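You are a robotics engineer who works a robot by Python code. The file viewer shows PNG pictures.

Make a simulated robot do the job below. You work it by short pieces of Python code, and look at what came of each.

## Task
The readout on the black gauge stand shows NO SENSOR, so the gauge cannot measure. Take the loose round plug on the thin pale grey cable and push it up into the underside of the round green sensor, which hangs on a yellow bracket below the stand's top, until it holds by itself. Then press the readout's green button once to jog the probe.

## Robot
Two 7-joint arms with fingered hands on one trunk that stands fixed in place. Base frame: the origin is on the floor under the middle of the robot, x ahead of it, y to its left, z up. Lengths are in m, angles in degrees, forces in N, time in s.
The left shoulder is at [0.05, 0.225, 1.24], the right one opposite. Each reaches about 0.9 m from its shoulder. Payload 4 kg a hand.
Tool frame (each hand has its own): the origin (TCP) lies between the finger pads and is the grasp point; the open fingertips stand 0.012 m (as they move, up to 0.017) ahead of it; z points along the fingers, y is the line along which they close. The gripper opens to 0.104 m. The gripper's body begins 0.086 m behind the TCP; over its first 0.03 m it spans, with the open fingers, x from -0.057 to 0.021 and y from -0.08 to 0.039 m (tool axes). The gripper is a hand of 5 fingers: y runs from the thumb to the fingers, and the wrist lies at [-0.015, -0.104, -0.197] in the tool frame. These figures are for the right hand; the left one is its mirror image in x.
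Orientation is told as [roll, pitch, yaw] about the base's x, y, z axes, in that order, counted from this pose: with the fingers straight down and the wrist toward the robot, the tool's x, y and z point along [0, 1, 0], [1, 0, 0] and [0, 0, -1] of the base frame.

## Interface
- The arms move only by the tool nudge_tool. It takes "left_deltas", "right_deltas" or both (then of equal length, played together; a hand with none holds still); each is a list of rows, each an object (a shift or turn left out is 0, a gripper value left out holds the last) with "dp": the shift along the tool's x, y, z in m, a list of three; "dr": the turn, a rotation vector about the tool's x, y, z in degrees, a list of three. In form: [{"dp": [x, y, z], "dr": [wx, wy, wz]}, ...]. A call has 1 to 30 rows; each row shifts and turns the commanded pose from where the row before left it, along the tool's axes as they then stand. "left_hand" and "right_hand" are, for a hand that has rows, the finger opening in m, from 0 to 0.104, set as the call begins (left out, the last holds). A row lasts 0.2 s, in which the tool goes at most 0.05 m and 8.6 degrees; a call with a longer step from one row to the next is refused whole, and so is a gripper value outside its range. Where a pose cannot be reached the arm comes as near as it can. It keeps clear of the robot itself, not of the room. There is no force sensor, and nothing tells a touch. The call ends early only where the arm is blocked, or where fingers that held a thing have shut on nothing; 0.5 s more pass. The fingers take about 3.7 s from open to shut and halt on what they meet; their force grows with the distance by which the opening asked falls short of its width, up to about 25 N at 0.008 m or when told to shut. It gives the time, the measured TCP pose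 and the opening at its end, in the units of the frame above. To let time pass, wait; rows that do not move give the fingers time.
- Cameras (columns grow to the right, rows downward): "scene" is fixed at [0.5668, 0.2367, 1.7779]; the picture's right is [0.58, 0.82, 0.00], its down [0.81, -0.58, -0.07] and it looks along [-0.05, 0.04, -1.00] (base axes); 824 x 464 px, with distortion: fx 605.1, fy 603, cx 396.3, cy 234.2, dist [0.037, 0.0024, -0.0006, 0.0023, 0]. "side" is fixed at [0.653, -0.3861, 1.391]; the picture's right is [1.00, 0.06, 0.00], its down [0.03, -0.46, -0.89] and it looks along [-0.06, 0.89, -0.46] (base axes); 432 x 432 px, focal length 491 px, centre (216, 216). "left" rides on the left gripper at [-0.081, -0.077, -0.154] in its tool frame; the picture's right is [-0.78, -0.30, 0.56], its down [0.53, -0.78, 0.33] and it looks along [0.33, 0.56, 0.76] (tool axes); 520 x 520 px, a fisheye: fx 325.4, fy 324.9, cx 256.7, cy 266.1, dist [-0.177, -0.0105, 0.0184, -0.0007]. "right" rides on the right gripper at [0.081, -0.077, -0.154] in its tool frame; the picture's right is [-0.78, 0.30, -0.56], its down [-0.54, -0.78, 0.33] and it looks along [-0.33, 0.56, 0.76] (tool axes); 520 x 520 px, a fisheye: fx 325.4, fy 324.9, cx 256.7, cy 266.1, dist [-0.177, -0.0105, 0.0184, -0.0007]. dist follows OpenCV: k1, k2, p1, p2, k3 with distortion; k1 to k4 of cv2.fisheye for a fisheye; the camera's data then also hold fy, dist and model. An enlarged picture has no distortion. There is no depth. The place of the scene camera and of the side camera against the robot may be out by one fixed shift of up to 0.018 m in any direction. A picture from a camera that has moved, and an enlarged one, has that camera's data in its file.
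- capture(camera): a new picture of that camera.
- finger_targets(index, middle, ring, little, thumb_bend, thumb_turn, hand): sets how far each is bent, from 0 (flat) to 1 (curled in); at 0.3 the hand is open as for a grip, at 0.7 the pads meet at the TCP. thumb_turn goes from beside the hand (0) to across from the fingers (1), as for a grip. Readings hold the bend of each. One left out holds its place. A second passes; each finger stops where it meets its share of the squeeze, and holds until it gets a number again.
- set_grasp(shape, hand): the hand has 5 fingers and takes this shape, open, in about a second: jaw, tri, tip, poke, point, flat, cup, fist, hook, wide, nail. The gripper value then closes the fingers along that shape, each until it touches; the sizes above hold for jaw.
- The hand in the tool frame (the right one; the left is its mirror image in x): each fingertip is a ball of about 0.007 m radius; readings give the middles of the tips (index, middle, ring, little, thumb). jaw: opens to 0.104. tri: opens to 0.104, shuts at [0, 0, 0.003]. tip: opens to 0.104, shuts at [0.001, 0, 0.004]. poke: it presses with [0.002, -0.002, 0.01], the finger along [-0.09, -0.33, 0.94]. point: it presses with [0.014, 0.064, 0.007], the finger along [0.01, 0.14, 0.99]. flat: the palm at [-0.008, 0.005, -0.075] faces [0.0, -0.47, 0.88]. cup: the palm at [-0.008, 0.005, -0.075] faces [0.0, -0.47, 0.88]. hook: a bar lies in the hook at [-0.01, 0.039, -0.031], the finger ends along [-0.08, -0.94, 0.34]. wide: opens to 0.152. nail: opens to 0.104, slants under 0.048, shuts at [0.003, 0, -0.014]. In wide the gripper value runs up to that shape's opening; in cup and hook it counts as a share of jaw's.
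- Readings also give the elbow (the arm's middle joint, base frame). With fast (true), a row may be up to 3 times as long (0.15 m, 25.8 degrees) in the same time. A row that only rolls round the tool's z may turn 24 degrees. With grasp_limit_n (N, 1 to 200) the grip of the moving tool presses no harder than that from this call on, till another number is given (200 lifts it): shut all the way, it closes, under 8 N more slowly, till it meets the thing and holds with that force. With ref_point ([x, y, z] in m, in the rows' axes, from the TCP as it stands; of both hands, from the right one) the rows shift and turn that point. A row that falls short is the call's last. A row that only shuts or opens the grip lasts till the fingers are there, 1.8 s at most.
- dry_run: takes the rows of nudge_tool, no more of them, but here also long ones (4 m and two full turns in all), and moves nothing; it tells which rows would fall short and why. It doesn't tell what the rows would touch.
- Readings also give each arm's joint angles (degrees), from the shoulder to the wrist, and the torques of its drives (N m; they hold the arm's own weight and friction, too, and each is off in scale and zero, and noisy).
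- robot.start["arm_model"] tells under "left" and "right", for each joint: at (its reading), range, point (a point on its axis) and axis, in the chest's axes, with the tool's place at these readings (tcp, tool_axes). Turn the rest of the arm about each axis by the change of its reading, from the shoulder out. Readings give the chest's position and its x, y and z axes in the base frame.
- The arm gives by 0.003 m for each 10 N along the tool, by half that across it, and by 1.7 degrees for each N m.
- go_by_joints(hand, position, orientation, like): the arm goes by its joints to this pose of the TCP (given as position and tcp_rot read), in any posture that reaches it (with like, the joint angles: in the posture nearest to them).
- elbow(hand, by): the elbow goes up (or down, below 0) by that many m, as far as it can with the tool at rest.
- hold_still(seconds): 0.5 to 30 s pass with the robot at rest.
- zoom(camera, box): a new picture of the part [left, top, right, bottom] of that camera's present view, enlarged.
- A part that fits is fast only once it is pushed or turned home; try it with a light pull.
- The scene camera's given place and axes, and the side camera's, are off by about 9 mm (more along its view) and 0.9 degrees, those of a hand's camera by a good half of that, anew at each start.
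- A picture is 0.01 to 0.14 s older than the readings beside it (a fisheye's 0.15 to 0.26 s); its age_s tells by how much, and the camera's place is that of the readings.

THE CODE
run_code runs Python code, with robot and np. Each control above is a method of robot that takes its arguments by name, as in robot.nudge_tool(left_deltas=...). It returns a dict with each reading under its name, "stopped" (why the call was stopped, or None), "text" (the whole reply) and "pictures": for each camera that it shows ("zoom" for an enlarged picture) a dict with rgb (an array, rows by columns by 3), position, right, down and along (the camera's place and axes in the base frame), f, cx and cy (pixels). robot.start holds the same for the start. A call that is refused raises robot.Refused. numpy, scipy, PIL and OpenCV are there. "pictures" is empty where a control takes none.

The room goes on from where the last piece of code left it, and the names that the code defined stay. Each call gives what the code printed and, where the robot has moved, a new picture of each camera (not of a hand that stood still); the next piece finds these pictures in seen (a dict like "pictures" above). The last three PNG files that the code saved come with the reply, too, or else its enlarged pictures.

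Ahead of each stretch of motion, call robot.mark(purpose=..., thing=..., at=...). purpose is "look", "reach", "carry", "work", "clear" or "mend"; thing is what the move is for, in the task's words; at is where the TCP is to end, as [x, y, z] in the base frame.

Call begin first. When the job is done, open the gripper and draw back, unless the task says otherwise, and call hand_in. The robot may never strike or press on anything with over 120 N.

Request:
begin()

```text
The code runs in /workdir/runs/start0.
time: 0.0
left_position: [0.3803, 0.3626, 1.177]
left_tcp_rot: [-0.1, -0.1, 25.3]
left_opening: 0.1038
left_shape: jaw
left_bend: [0.3, 0.3, 0.3, 0.3, 0.3, 0.97]
left_fingertips: [[-0.0059, 0.0583, 0.0034], [0.0109, 0.0596, 0.0038], [0.0286, 0.0605, -0.0008], [0.0426, 0.0566, -0.0187], [0.0006, -0.0593, 0.0016]]
left_joint angles: [11.3, 100.8, 14.8, 137.0, 81.2, -88.4, 72.3]
left_joint torques: [5.18, 10.73, 6.03, -3.21, -0.76, 0.34, -0.04]
left_elbow: [0.055, 0.5684, 1.3131]
right_position: [0.5443, -0.0003, 1.2013]
right_tcp_rot: [0.0, 0.0, 25.1]
right_opening: 0.1038
right_shape: jaw
right_bend: [0.3, 0.3, 0.3, 0.3, 0.3, 0.97]
right_fingertips: [[0.0058, 0.0574, 0.0032], [-0.0106, 0.0585, 0.0046], [-0.0275, 0.0589, 0.0003], [-0.0421, 0.0564, -0.0198], [-0.0003, -0.0591, 0.0026]]
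right_joint angles: [87.7, 21.5, -60.1, 100.2, 64.1, -94.3, 45.1]
right_joint torques: [17.59, 0.42, 3.89, -1.71, -0.55, 0.64, -0.24]
right_elbow: [0.3829, -0.3391, 1.238]
chest position: [0.0011, -0.0002, 1.241]
chest axes: [[1.0, 0.0, 0.0], [0.0, 1.0, 0.0], [0.0, 0.0, 1.0]]
at 0 s; pictures: scene, right, left, side
```

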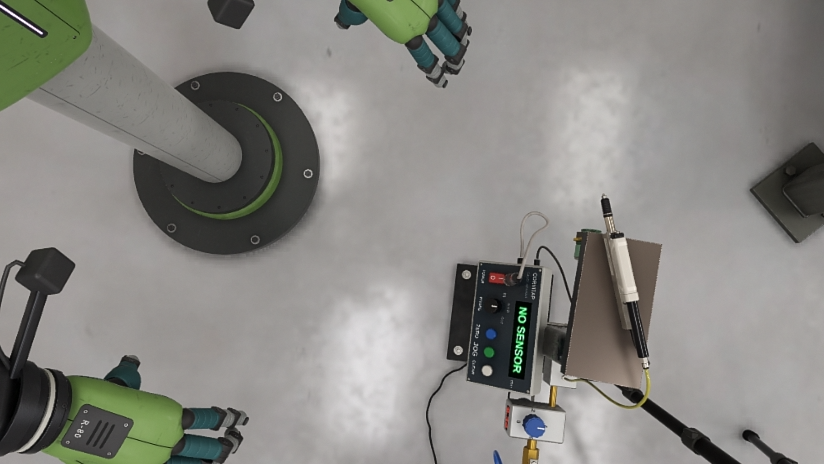

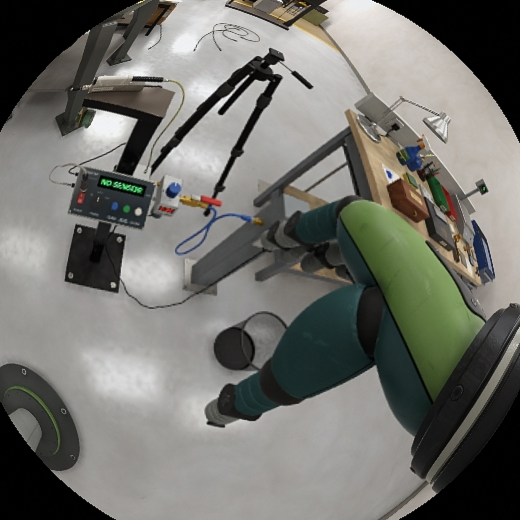

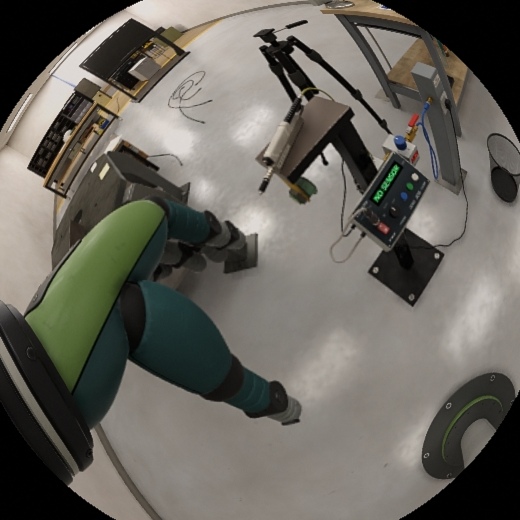

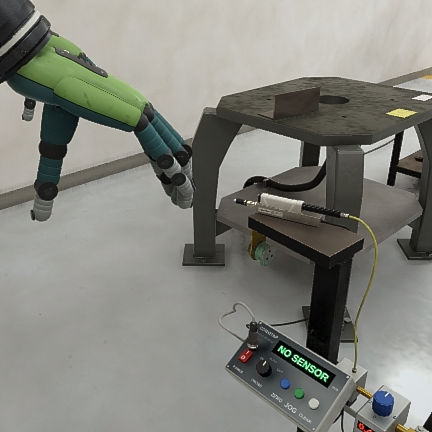

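```python
from PIL import Image
import cv2, json
print(robot.start.keys())
print(json.dumps(robot.start['arm_model'],default=str))
for k,v in robot.start['pictures'].items():
    print(k,{a:b for a,b in v.items() if a!='rgb'})
z1=robot.zoom(camera='scene',box=[470,190,620,310])
z2=robot.zoom(camera='side',box=[200,280,300,380])
z3=robot.zoom(camera='side',box=[225,200,305,280])
for z in (z1,z2,z3):
    print({a:(b if a!='rgb' else b.shape) for a,b in z['pictures']['zoom'].items()})
```

```text
dict_keys(['stopped', 'text', 'time', 'left_position', 'left_tcp_rot', 'left_opening', 'left_shape', 'left_bend', 'left_fingertips', 'left_joint angles', 'left_joint torques', 'left_elbow', 'right_position', 'right_tcp_rot', 'right_opening', 'right_shape', 'right_bend', 'right_fingertips', 'right_joint angles', 'right_joint torques', 'right_elbow', 'chest position', 'chest axes', 'pictures', 'arm_model'])
{"left": {"at": [11.28, 100.85, 14.75, 137.05, 81.21, -88.42, 72.32], "range": [[-66.0, 170.0], [-23.0, 147.0], [-147.0, 147.0], [2.0, 144.0], [-164.0, 164.0], [-115.0, 115.0], [-172.0, 172.0]], "point": [[0.05, 0.155, 0.0], [0.05, 0.225, 0.0], [0.0461, 0.3281, 0.0194], [0.0551, 0.5678, 0.0733], [0.1353, 0.5011, 0.0992], [0.2789, 0.3325, 0.1353], [0.3089, 0.3465, 0.0913]], "axis": [[0.0, -1.0, 0.0], [0.9807, 0.0, 0.1957], [0.0368, -0.9821, -0.1845], [0.4355, 0.182, -0.8816], [-0.6398, 0.7515, -0.1609], [-0.5593, -0.5989, -0.5732], [-0.5446, -0.2558, 0.7987]], "slides": [false, false, false, false, false, false, false], "tcp": [0.3798, 0.3633, -0.062], "tool_axes": [[-0.4256, 0.9049, -0.0003], [0.9049, 0.4256, -0.0001], [0.0, -0.0003, -1.0]]}, "right": {"at": [87.73, 21.53, -60.15, 100.19, 64.1, -94.31, 45.12], "range": [[-66.0, 170.0], [-23.0, 147.0], [-147.0, 147.0], [2.0, 144.0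], [-164.0, 164.0], [-115.0, 115.0], [-172.0, 172.0]], "point": [[0.05, -0.155, 0.0], [0.05, -0.225, 0.0], [0.1476, -0.2635, -0.0039], [0.3821, -0.3373, -0.0032], [0.4193, -0.2509, 0.0489], [0.457, -0.0582, 0.1574], [0.487, -0.0441, 0.1135]], "axis": [[0.0, -1.0, 0.0], [-0.0396, 0.0, -0.9992], [0.9295, -0.3669, -0.0368], [-0.1481, -0.463, 0.8739], [0.168, 0.859, 0.4836], [0.812, -0.3987, 0.4262], [0.5447, 0.2556, -0.7987]], "slides": [false, false, false, false, false, false, false], "tcp": [0.5452, -0.0002, -0.0399], "tool_axes": [[-0.4245, 0.9054, 0.0002], [0.9054, 0.4245, -0.0001], [-0.0002, 0.0002, -1.0]]}}
scene {'position': array([0.5668, 0.2367, 1.7779]), 'right': array([0.5792, 0.8152, 0.    ]), 'down': array([ 0.8134, -0.5779, -0.0662]), 'along': array([-0.054 ,  0.0384, -0.9978]), 'f': 605.1, 'cx': 396.3, 'cy': 234.2, 'fy': 603.0, 'dist': array([ 0.037 ,  0.0024, -0.0006,  0.0023,  0.    ]), 'model': 'radial', 'age_s': 0.079}
right {'position': array([0.4417, 0.0394, 1.3558]), 'right': array([ 0.5984, -0.5763,  0.5567]), 'down': array([-0.4755, -0.8146, -0.3323]), 'along': array([ 0.6449, -0.0658, -0.7615]), 'f': 325.4, 'cx': 256.7, 'cy': 266.1, 'fy': 324.9, 'dist': array([-0.177 , -0.0105,  0.0184, -0.0007]), 'model': 'fisheye', 'age_s': 0.198}
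left {'position': array([0.3448, 0.2561, 1.3318]), 'right': array([ 0.061 , -0.8291, -0.5558]), 'down': array([-0.9304,  0.1543, -0.3322]), 'along': array([ 0.3612,  0.5374, -0.7621]), 'f': 325.4, 'cx': 256.7, 'cy': 266.1, 'fy': 324.9, 'dist': array([-0.177 , -0.0105,  0.0184, -0.0007]), 'model': 'fisheye', 'age_s': 0.175}
side {'position': array([ 0.653 , -0.3861,  1.391 ]), 'right': array([0.9981, 0.0622, 0.    ]), 'down': array([ 0.0287, -0.4614, -0.8867]), 'along': array([-0.0551,  0.885 , -0.4623]), 'f': 490.6, 'cx': 216.0, 'cy': 216.0, 'age_s': 0.072}
{'position': array([0.5668, 0.2367, 1.7779]), 'right': array([0.5792, 0.8152, 0.    ]), 'down': array([ 0.8134, -0.5779, -0.0662]), 'along': array([-0.054 ,  0.0384, -0.9978]), 'f': 2314.5, 'cx': -153.5, 'cy': 169.3, 'age_s': 0.079, 'rgb': (460, 824, 3)}
{'position': array([ 0.653 , -0.3861,  1.391 ]), 'right': array([0.9981, 0.0622, 0.    ]), 'down': array([ 0.0287, -0.4614, -0.8867]), 'along': array([-0.0551,  0.885 , -0.4623]), 'f': 2119.2, 'cx': 69.1, 'cy': -276.5, 'age_s': 0.072, 'rgb': (432, 432, 3)}
{'position': array([ 0.653 , -0.3861,  1.391 ]), 'right': array([0.9981, 0.0622, 0.    ]), 'down': array([ 0.0287, -0.4614, -0.8867]), 'along': array([-0.0551,  0.885 , -0.4623]), 'f': 2649.0, 'cx': -48.6, 'cy': 86.4, 'age_s': 0.072, 'rgb': (432, 432, 3)}
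at 0 s; pictures: 002_zoom.png, 003_zoom.png, 004_zoom.png
```

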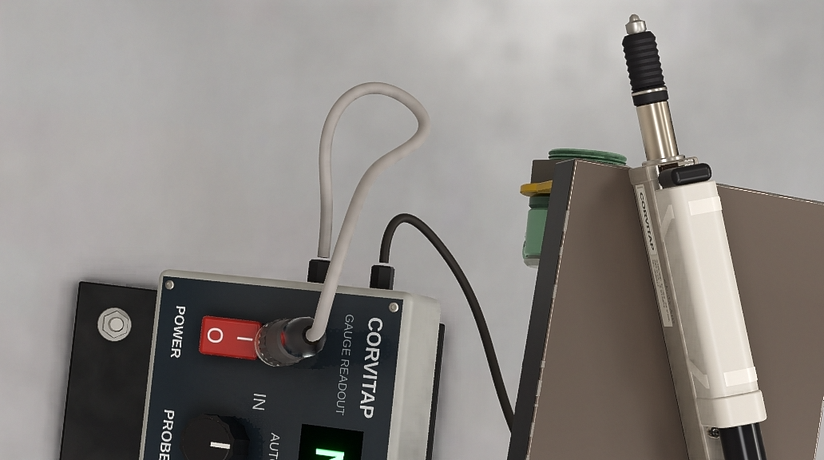

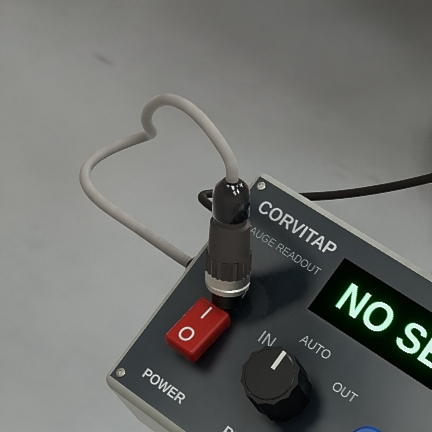

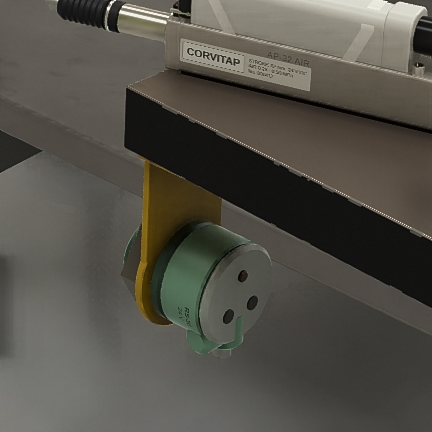

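```python
def save(z,name,scale=2):
    p=z['pictures']['zoom'] if 'pictures' in z else z
    im=Image.fromarray(p['rgb'])
    if scale!=1: im=im.resize((int(im.width*scale),int(im.height*scale)),Image.LANCZOS)
    im.save(name); return p
A1=save(robot.zoom(camera='side',box=[215,295,287,367]),'a1.png')
A2=save(robot.zoom(camera='left',box=[320,185,406,271]),'a2.png')
A3=save(robot.zoom(camera='right',box=[40,140,126,226]),'a3.png')
for p in (A1,A2,A3): print({a:(b if a!='rgb' else b.shape) for a,b in p.items()})
```

```text
{'position': array([ 0.653 , -0.3861,  1.391 ]), 'right': array([0.9981, 0.0622, 0.    ]), 'down': array([ 0.0287, -0.4614, -0.8867]), 'along': array([-0.0551,  0.885 , -0.4623]), 'f': 2943.3, 'cx': 6.0, 'cy': -474.0, 'age_s': 0.072, 'rgb': (432, 432, 3)}
{'position': array([0.3448, 0.2561, 1.3318]), 'right': array([ 0.061 , -0.8291, -0.5558]), 'down': array([-0.9304,  0.1543, -0.3322]), 'along': array([ 0.3612,  0.5374, -0.7621]), 'f': 1516.7, 'cx': -301.2, 'cy': 470.2, 'age_s': 0.175, 'rgb': (520, 520, 3)}
{'position': array([0.4417, 0.0394, 1.3558]), 'right': array([ 0.5984, -0.5763,  0.5567]), 'down': array([-0.4755, -0.8146, -0.3323]), 'along': array([ 0.6449, -0.0658, -0.7615]), 'f': 818.4, 'cx': 883.2, 'cy': 573.1, 'age_s': 0.198, 'rgb': (520, 520, 3)}
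at 0 s; pictures: a1.png, a2.png, a3.png
```

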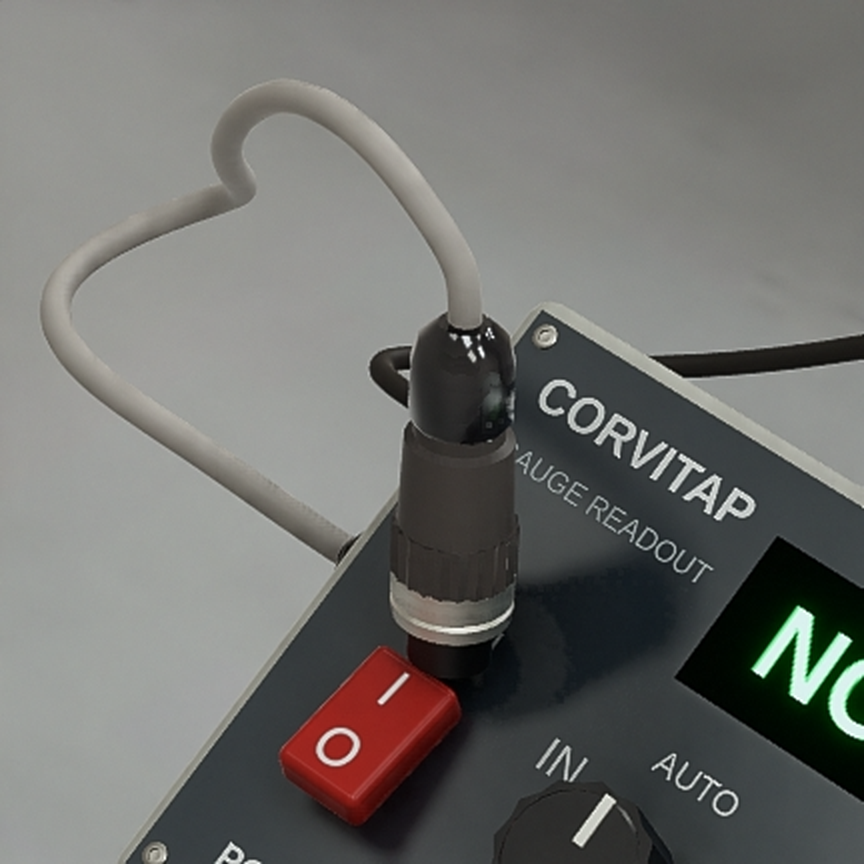

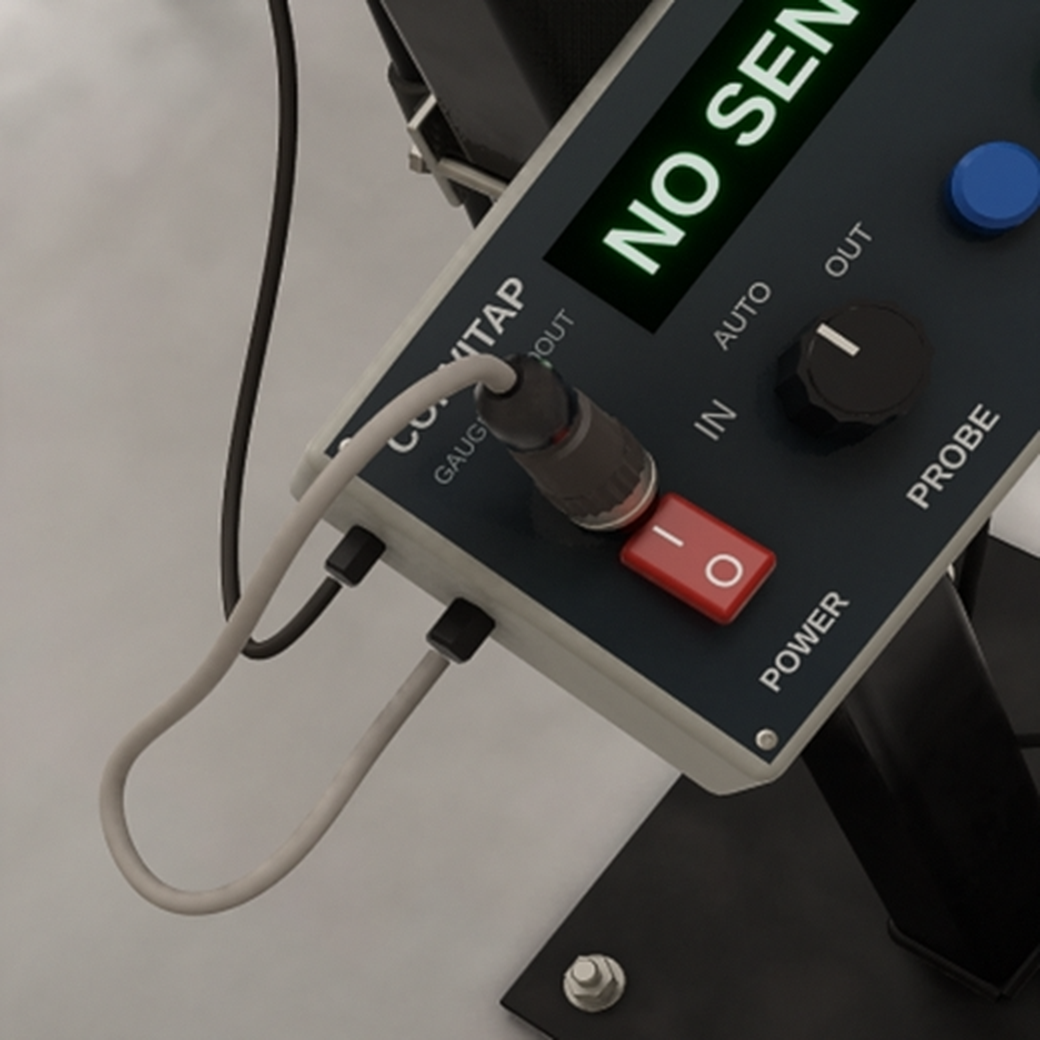

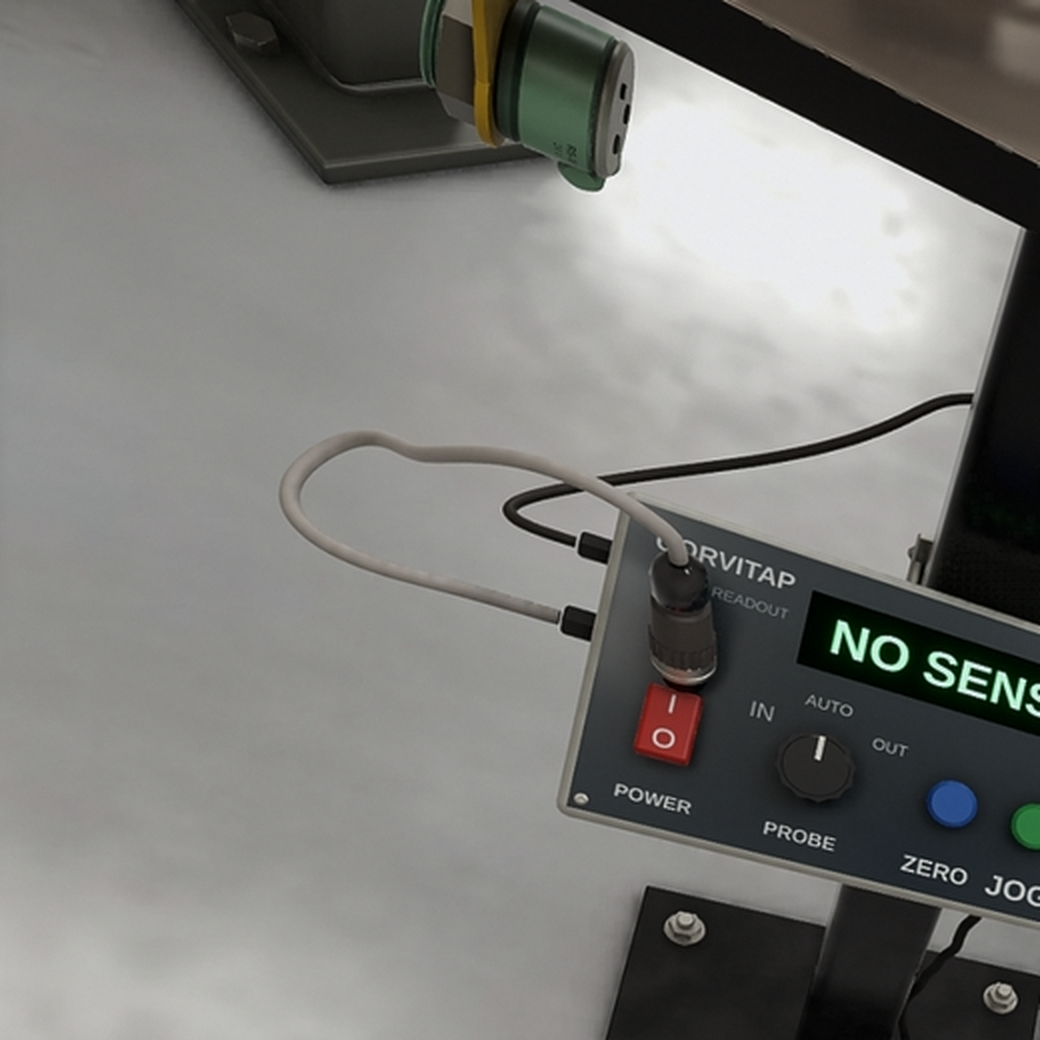

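```python
B1=save(robot.zoom(camera='side',box=[236,222,286,272]),'b1.png')
B2=save(robot.zoom(camera='left',box=[265,155,335,225]),'b2.png')
B3=save(robot.zoom(camera='right',box=[55,80,125,150]),'b3.png')
for p in (B1,B2,B3): print({a:(b if a!='rgb' else b.shape) for a,b in p.items()})
```

```text
{'position': array([ 0.653 , -0.3861,  1.391 ]), 'right': array([0.9981, 0.0622, 0.    ]), 'down': array([ 0.0287, -0.4614, -0.8867]), 'along': array([-0.0551,  0.885 , -0.4623]), 'f': 4238.4, 'cx': -172.8, 'cy': -51.8, 'age_s': 0.072, 'rgb': (432, 432, 3)}
{'position': array([0.3448, 0.2561, 1.3318]), 'right': array([ 0.061 , -0.8291, -0.5558]), 'down': array([-0.9304,  0.1543, -0.3322]), 'along': array([ 0.3612,  0.5374, -0.7621]), 'f': 1939.9, 'cx': -23.0, 'cy': 749.7, 'age_s': 0.175, 'rgb': (520, 520, 3)}
{'position': array([0.4417, 0.0394, 1.3558]), 'right': array([ 0.5984, -0.5763,  0.5567]), 'down': array([-0.4755, -0.8146, -0.3323]), 'along': array([ 0.6449, -0.0658, -0.7615]), 'f': 715.2, 'cx': 866.2, 'cy': 813.1, 'age_s': 0.198, 'rgb': (520, 520, 3)}
at 0 s; pictures: b1.png, b2.png, b3.png
```

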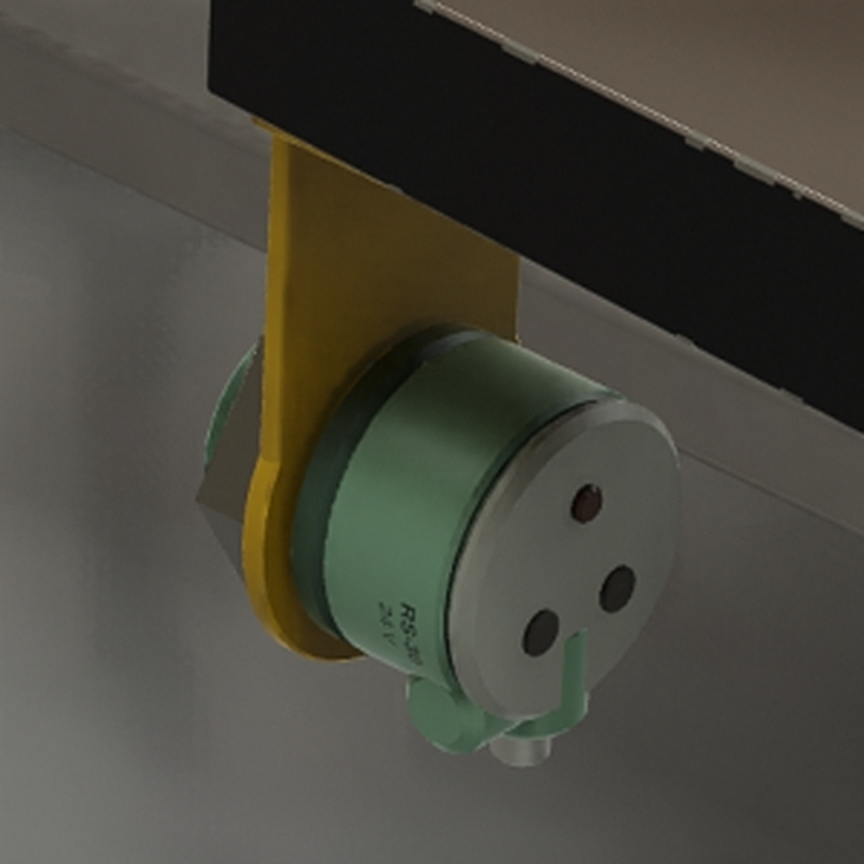

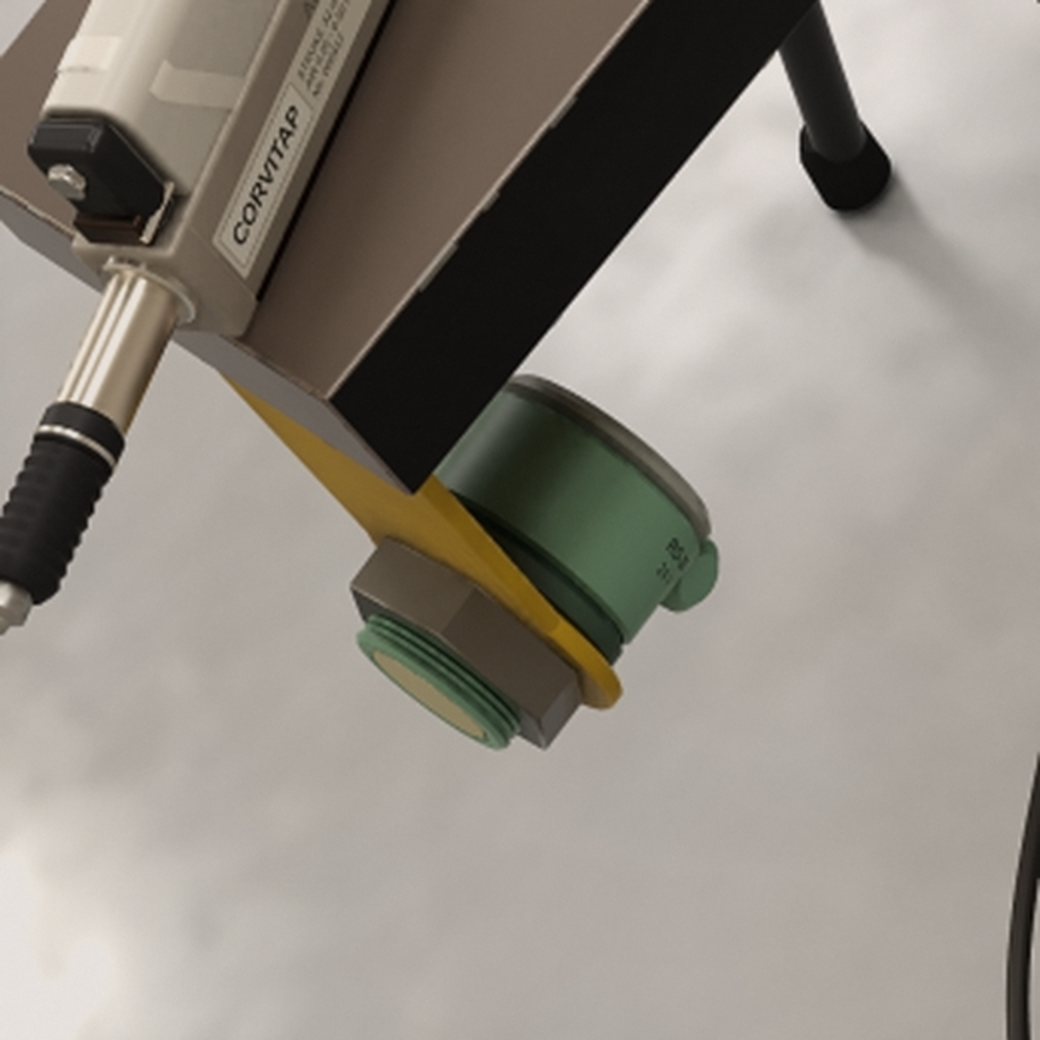

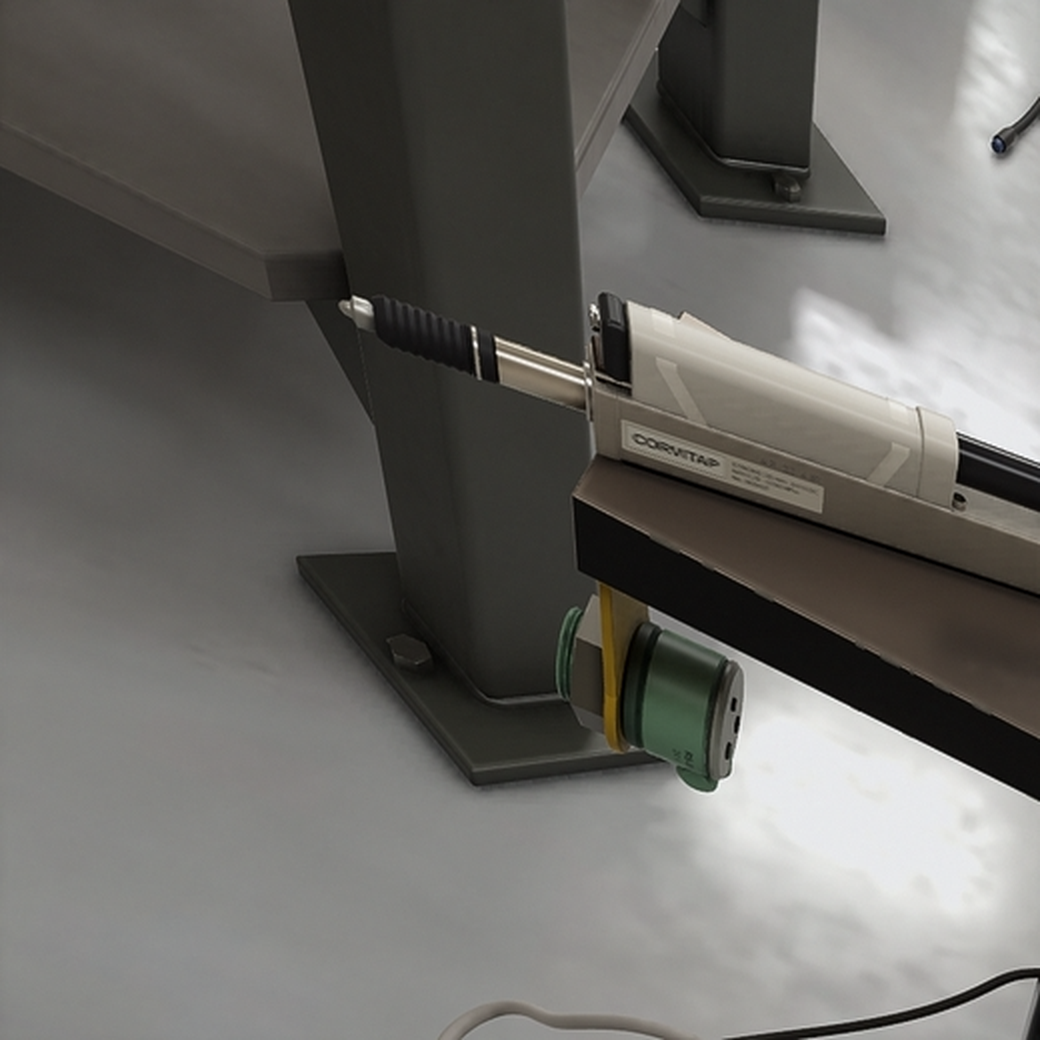

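```python
C1=save(robot.zoom(camera='side',box=[210,290,352,432]),'c1.png')
C2=save(robot.zoom(camera='left',box=[325,145,435,255]),'c2.png')
C3=save(robot.zoom(camera='right',box=[60,150,160,250]),'c3.png')
```

```text
at 0 s; pictures: c1.png, c2.png, c3.png
```

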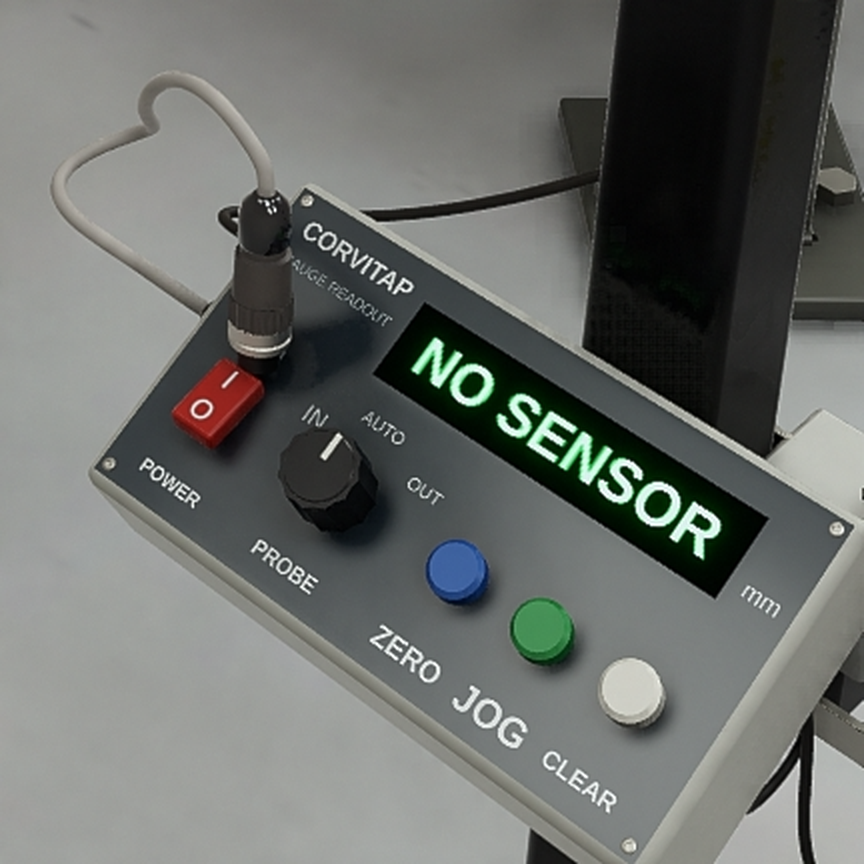

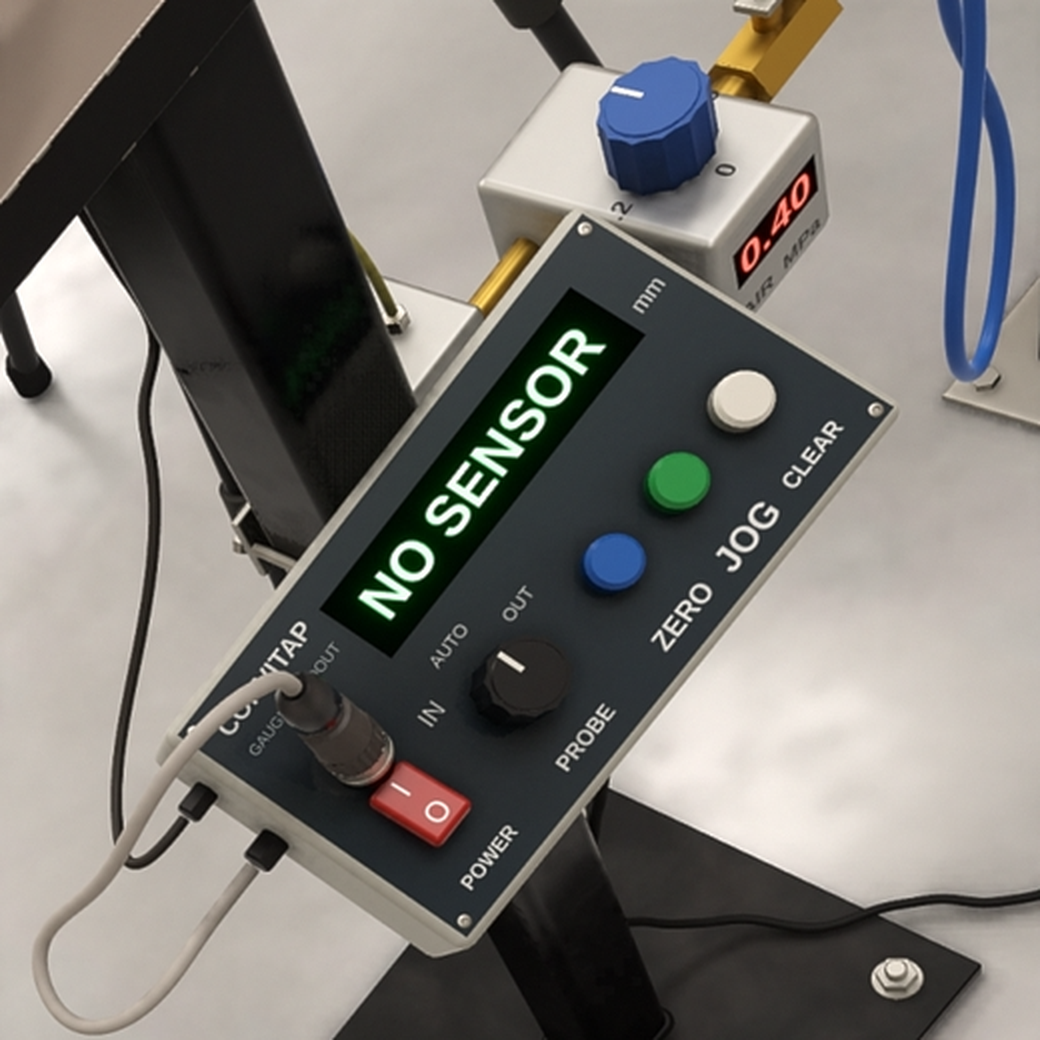

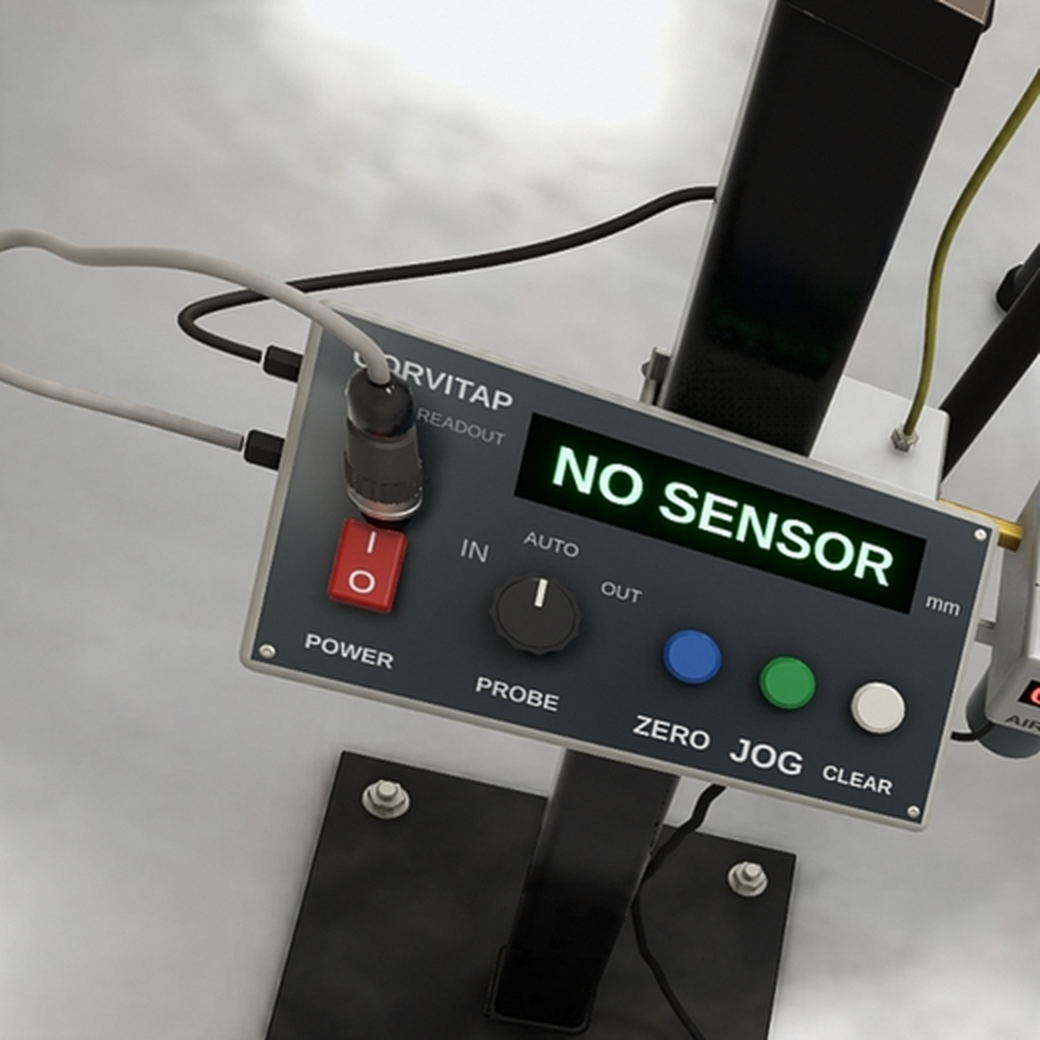

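```python
C4=save(robot.zoom(camera='scene',box=[400,250,670,402]),'c4.png')
C5=save(robot.zoom(camera='scene',box=[470,190,670,303]),'c5.png')
```

```text
at 0 s; pictures: c4.png, c5.png
```

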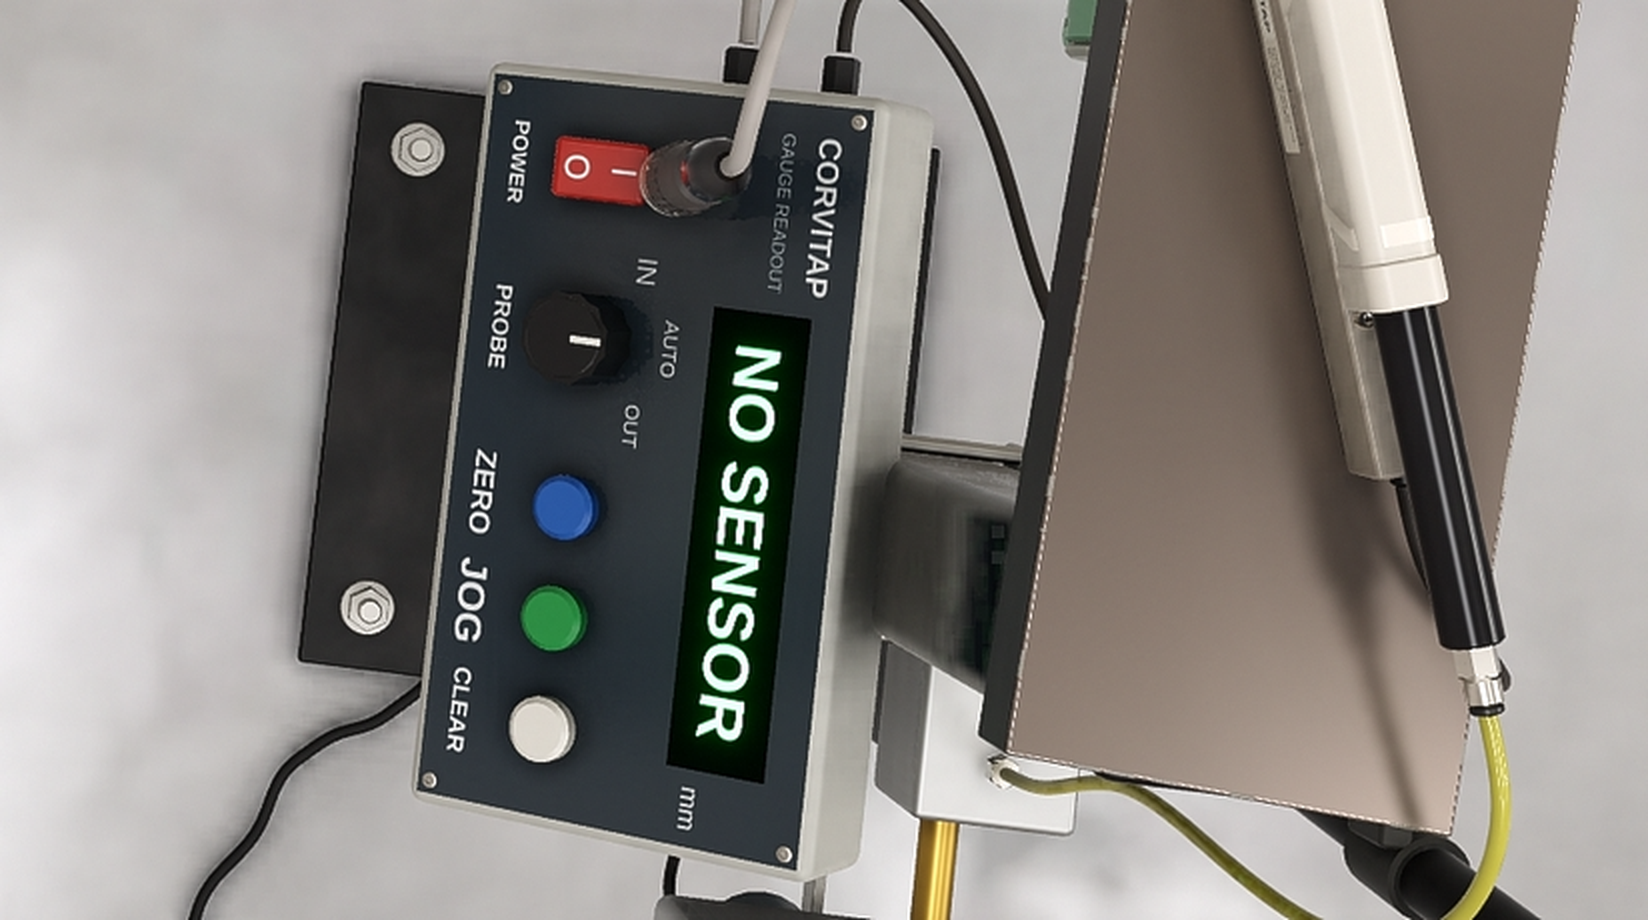

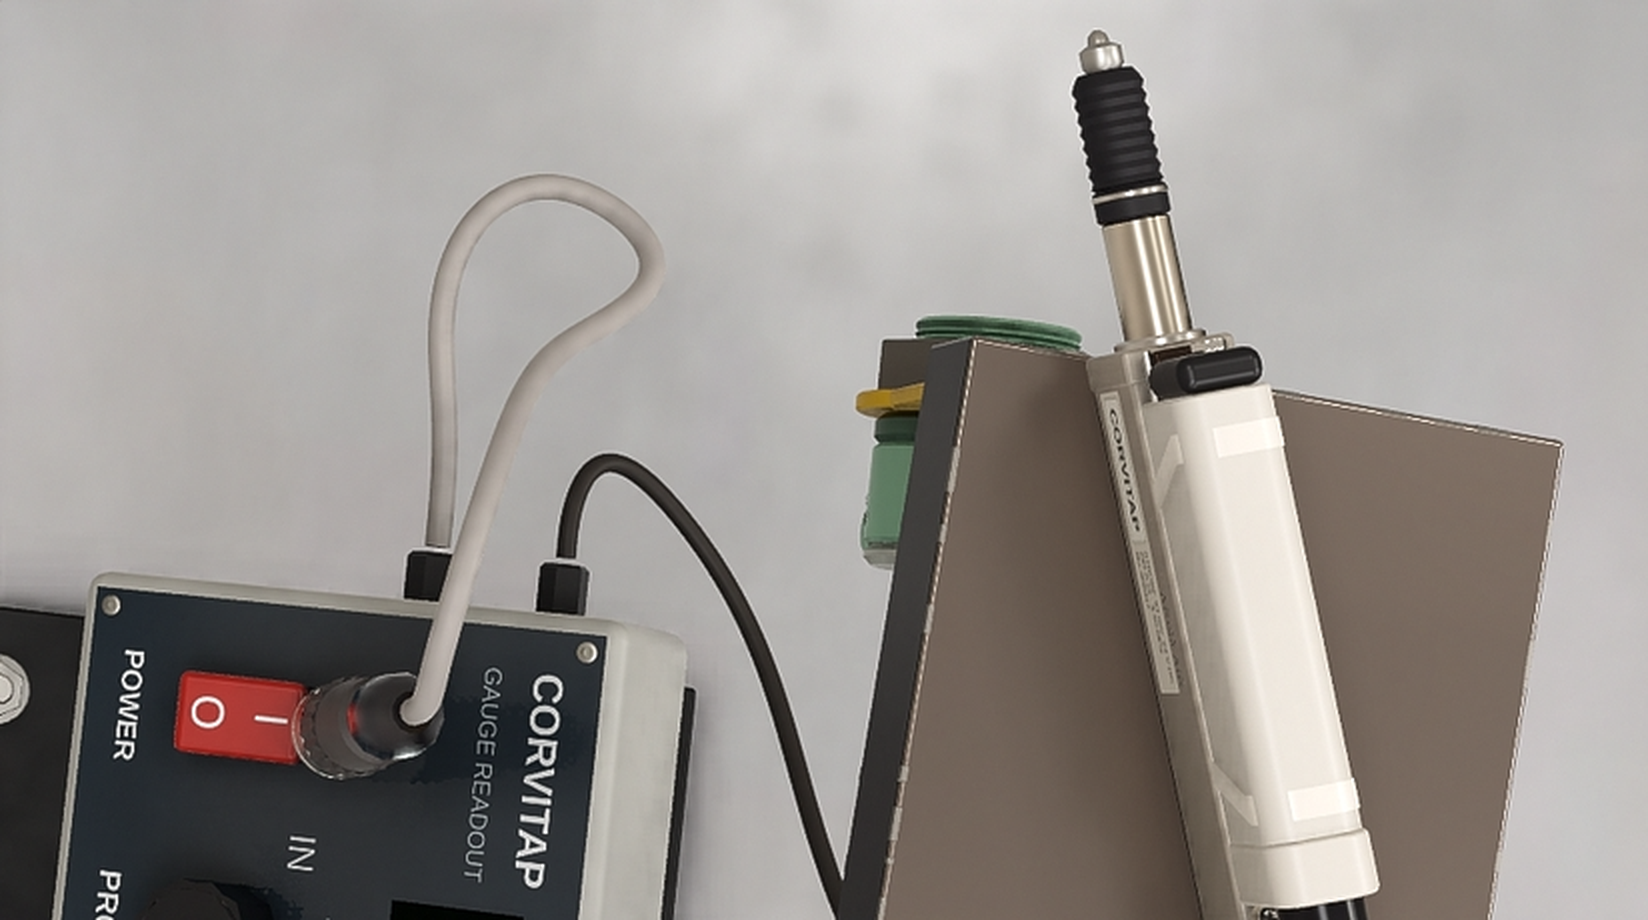

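```python
from scipy.optimize import least_squares
from scipy.spatial.transform import Rotation as Ro
np.set_printoptions(precision=4,suppress=True,linewidth=160)
def nrm(v): v=np.array(v,float); return v/np.linalg.norm(v)
def camR(p):
    R=np.array([p['right'],p['down'],p['along']]).T
    u,s,vt=np.linalg.svd(R); return u@vt
def cray(p,uv,s=2):
    u,v=uv[0]/s,uv[1]/s
    return nrm([(u-p['cx'])/p['f'],(v-p['cy'])/p['f'],1])
Z3=z3['pictures']['zoom']
obs=[]
def add(cam,p,d,s=2):
    for k,uv in d.items(): obs.append((cam,k,np.array(p['position']),camR(p),cray(p,uv,s)))
add('side',C1,dict(TL=(307,201),BL=(109,464),TR=(837,528),BR=(629,846),dTL=(425,302),dBL=(373,373),dTR=(769,518),dBR=(717,599),blue=(456,569),green=(541,628),white=(631,689),O=(201,409)))
add('left',C2,dict(BL=(464,921),TR=(584,229),BR=(876,409),dTL=(320,607),dBL=(391,657),dTR=(571,288),dBR=(645,334),blue=(615,560),green=(680,479),white=(744,398),O=(437,811),bolt2=(897,969)))
add('right',C3,dict(BL=(267,652),TR=(980,534),BR=(913,812),dTL=(533,413),dBL=(514,496),dTR=(926,539),dBR=(909,614),blue=(692,657),green=(788,683),white=(879,708),O=(361,581),bolt1=(387,790),bolt2=(750,871)))
add('scene',C4,dict(TL=(860,122),BL=(505,88),TR=(784,854),BR=(429,779),dTL=(811,319),dBL=(714,307),dTR=(764,783),dBR=(666,765),blue=(562,507),green=(550,618),white=(538,729),O=(577,167),bolt1=(420,150),bolt2=(369,610),cFRt=(1008,752),cBRt=(1451,833)))
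add('scene',C5,dict(cFLt=(974,340),cFLb=(932,346),ptip=(1098,31),ptop=(418,712)))
add('left',B2,dict(cFLt=(328,397),cFLb=(413,493)))
add('right',B3,dict(cFLt=(574,495),cFLb=(579,571),ptip=(340,307),led=(734,705),h1=(729,751),h2=(738,724)))
add('side',B1,dict(cFLb=(209,91),led=(587,503),h1=(541,633),h2=(618,588)))
add('side',Z3,dict(cFLt=(127,87)),1)
add('side',A1,dict(ptop=(465,322)))
add('left',A2,dict(ptop=(510,378)))
add('right',A3,dict(ptop=(680,562)))
CAMS=['scene','side','left','right']
def tri(rays):
    A=np.zeros((3,3));b=np.zeros(3)
    for o,d in rays:
        M=np.eye(3)-np.outer(d,d);A+=M;b+=M@o
    return np.linalg.solve(A,b)
fixed={}
def BA(verbose=True,sig=0.0005):
    global CC,PT
    names=[k for k in dict.fromkeys(o[1] for o in obs) if sum(o[1]==k for o in obs)>1 and k not in fixed]
    X0=[tri([(o[2],o[3]@o[4]) for o in obs if o[1]==k]) for k in names]
    use=[o for o in obs if o[1] in names or o[1] in fixed]
    def res(x):
        c=x[:24].reshape(4,6);P=x[24:].reshape(-1,3);r=[]
        Rc=[Ro.from_rotvec(ci[3:]).as_matrix() for ci in c]
        for cam,k,o,R,d in use:
            i=CAMS.index(cam)
            X=fixed[k][0] if k in fixed else P[names.index(k)]
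            v=(R@Rc[i]).T@(X-o-R@c[i,:3])
            s=sig if k not in fixed else fixed[k][1]/np.linalg.norm(v)
            r+=list((nrm(v)-d)/s)
        for i in range(4):
            sp,sr=((0.008,0.009) if i<2 else (0.003,0.005))
            r+=list(c[i,:3]/sp)+list(c[i,3:]/sr)
        return np.array(r)
    s=least_squares(res,np.r_[np.zeros(24),np.ravel(X0)],loss='soft_l1',f_scale=2)
    CC={c:s.x[6*i:6*i+6] for i,c in enumerate(CAMS)}
    PT={k:s.x[24+3*i:27+3*i] for i,k in enumerate(names)}
    r=res(s.x)
    if verbose:
        for c in CAMS: print(c,CC[c][:3],np.degrees(CC[c][3:]))
        for k in list(names)+list(fixed):
            print(k,PT.get(k),[(o[0][:2],round(float(np.linalg.norm(r[3*j:3*j+3])),1)) for j,o in enumerate(use) if o[1]==k])
BA()
def pose(cam,p):
    R=camR(p);c=CC[cam]
    return np.array(p['position'])+R@c[:3],R@Ro.from_rotvec(c[3:]).as_matrix()
def ray(cam,p,uv,s=2):
    o,R=pose(cam,p);return o,R@cray(p,uv,s)
def proj(cam,p,X,s=2):
    o,R=pose(cam,p);v=(np.atleast_2d(X)-o)@R
    return np.c_[p['cx']+p['f']*v[:,0]/v[:,2],p['cy']+p['f']*v[:,1]/v[:,2]]*s
```

```text
scene [ 0.0029 -0.0015 -0.0029] [-0.3417 -0.5439  0.1688]
side [ 0.0014 -0.0044  0.0049] [ 0.3038  0.3944 -0.3912]
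left [ 0.0024  0.0056 -0.0016] [ 0.0229 -0.6461  0.1306]
right [ 0.0027 -0.0031  0.002 ] [-0.448   0.0425 -0.059 ]
TL [0.7052 0.4347 0.725 ] [('si', 0.3), ('sc', 0.3)]
BL [0.6409 0.3645 0.6678] [('si', 0.6), ('le', 0.9), ('ri', 1.3), ('sc', 2.3)]
TR [0.8601 0.2942 0.7257] [('si', 0.5), ('le', 0.2), ('ri', 0.6), ('sc', 0.5)]
BR [0.796  0.2233 0.6691] [('si', 0.3), ('le', 0.3), ('ri', 0.3), ('sc', 0.3)]
dTL [0.7431 0.3904 0.7214] [('si', 0.2), ('le', 1.3), ('ri', 1.6), ('sc', 0.2)]
dBL [0.7261 0.372  0.7062] [('si', 0.4), ('le', 0.9), ('ri', 1.3), ('sc', 1.0)]
dTR [0.8416 0.3013 0.7213] [('si', 0.4), ('le', 0.9), ('ri', 0.9), ('sc', 0.3)]
dBR [0.8251 0.2826 0.7064] [('si', 0.3), ('le', 0.3), ('ri', 0.6), ('sc', 0.6)]
blue [0.7497 0.3023 0.6927] [('si', 0.0), ('le', 0.6), ('ri', 0.8), ('sc', 0.3)]
green [0.7738 0.2802 0.6931] [('si', 0.1), ('le', 0.3), ('ri', 0.4), ('sc', 0.2)]
white [0.798  0.2584 0.6931] [('si', 0.4), ('le', 0.2), ('ri', 0.5), ('sc', 0.1)]
O [0.6707 0.365  0.6939] [('si', 0.5), ('le', 0.4), ('ri', 0.7), ('sc', 1.7)]
bolt2 [0.8151 0.2373 0.238 ] [('le', 71.8), ('ri', 217.1), ('sc', 1.6)]
bolt1 [0.6588 0.3268 0.6157] [('ri', 1.8), ('sc', 27.5)]
cFLt [0.6711 0.4763 0.9539] [('sc', 0.6), ('le', 1.3), ('ri', 2.1), ('si', 0.2)]
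cFLb [0.6712 0.4766 0.9289] [('sc', 1.3), ('le', 0.5), ('ri', 1.5), ('si', 0.2)]
ptip [0.64   0.5193 0.9679] [('sc', 0.4), ('ri', 0.3)]
ptop [0.689  0.3904 0.7631] [('sc', 3.2), ('si', 0.5), ('le', 1.5), ('ri', 0.9)]
led [0.7174 0.4749 0.8768] [('ri', 0.1), ('si', 0.1)]
h1 [0.7129 0.4697 0.8621] [('ri', 0.3), ('si', 0.4)]
h2 [0.7223 0.4801 0.8622] [('ri', 0.2), ('si', 0.3)]
at 0 s; pictures: none, as the robot has not moved
```

```python
obs[:]=[o for o in obs if not o[1].startswith('bolt')]
BA()
ex=nrm(PT['TR']+PT['BR']-PT['TL']-PT['BL']); eu=nrm(PT['TR']+PT['TL']-PT['BR']-PT['BL']); en=nrm(np.cross(ex,eu))
print(ex,eu,en,np.degrees(np.arctan2(ex[1],ex[0])),np.linalg.norm(PT['TR']-PT['TL']),np.linalg.norm(PT['TR']-PT['BR']))
D1=save(robot.zoom(camera='side',box=[10,90,210,240]),'d1.png')
D2=save(robot.zoom(camera='scene',box=[320,0,490,95]),'d2.png')
D3=save(robot.zoom(camera='scene',box=[90,340,310,464]),'d3.png')
```

```text
scene [ 0.0007  0.0043 -0.006 ] [-0.0689 -0.6515 -0.0336]
side [ 0.004  -0.0043  0.0077] [ 0.4161  0.157  -0.4055]
left [ 0.0003  0.0012 -0.0006] [-0.2105 -0.217   0.002 ]
right [0.     0.0005 0.0008] [-0.2237  0.3357  0.1293]
TL [0.7026 0.4307 0.7315] [('si', 0.1), ('sc', 0.1)]
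BL [0.6392 0.3601 0.6761] [('si', 0.2), ('le', 0.4), ('ri', 0.2), ('sc', 0.6)]
TR [0.8567 0.2912 0.7326] [('si', 0.1), ('le', 0.5), ('ri', 0.6), ('sc', 0.4)]
BR [0.7932 0.2206 0.6771] [('si', 0.3), ('le', 0.3), ('ri', 0.1), ('sc', 0.1)]
dTL [0.7405 0.3863 0.7285] [('si', 0.2), ('le', 0.6), ('ri', 0.5), ('sc', 0.6)]
dBL [0.7237 0.3679 0.7136] [('si', 0.3), ('le', 0.3), ('ri', 0.4), ('sc', 0.2)]
dTR [0.8384 0.2982 0.7283] [('si', 0.1), ('le', 1.1), ('ri', 0.8), ('sc', 0.4)]
dBR [0.8219 0.2795 0.7136] [('si', 0.1), ('le', 0.3), ('ri', 0.3), ('sc', 0.5)]
blue [0.7472 0.2988 0.7004] [('si', 0.2), ('le', 0.5), ('ri', 0.4), ('sc', 0.2)]
green [0.7711 0.277  0.7007] [('si', 0.2), ('le', 0.2), ('ri', 0.1), ('sc', 0.1)]
white [0.7952 0.2555 0.7007] [('si', 0.4), ('le', 0.3), ('ri', 0.4), ('sc', 0.3)]
O [0.6688 0.3607 0.7017] [('si', 0.5), ('le', 0.1), ('ri', 0.4), ('sc', 0.4)]
cFLt [0.6693 0.4724 0.9577] [('sc', 0.8), ('le', 0.5), ('ri', 0.3), ('si', 0.1)]
cFLb [0.6694 0.4725 0.933 ] [('sc', 0.9), ('le', 0.5), ('ri', 0.8), ('si', 0.1)]
ptip [0.6384 0.5156 0.9705] [('sc', 0.2), ('ri', 0.1)]
ptop [0.687  0.3863 0.7697] [('sc', 3.0), ('si', 0.4), ('le', 1.5), ('ri', 0.7)]
led [0.715  0.4702 0.8818] [('ri', 0.2), ('si', 0.2)]
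h1 [0.7105 0.465  0.8674] [('ri', 0.2), ('si', 0.3)]
h2 [0.7198 0.4753 0.8676] [('ri', 0.2), ('si', 0.3)]
[ 0.7412 -0.6712  0.005 ] [0.5773 0.6422 0.5042] [-0.3416 -0.3708  0.8636] -42.16207704816194 0.20778551406693063 0.11001564555239395
at 0 s; pictures: d1.png, d2.png, d3.png
```

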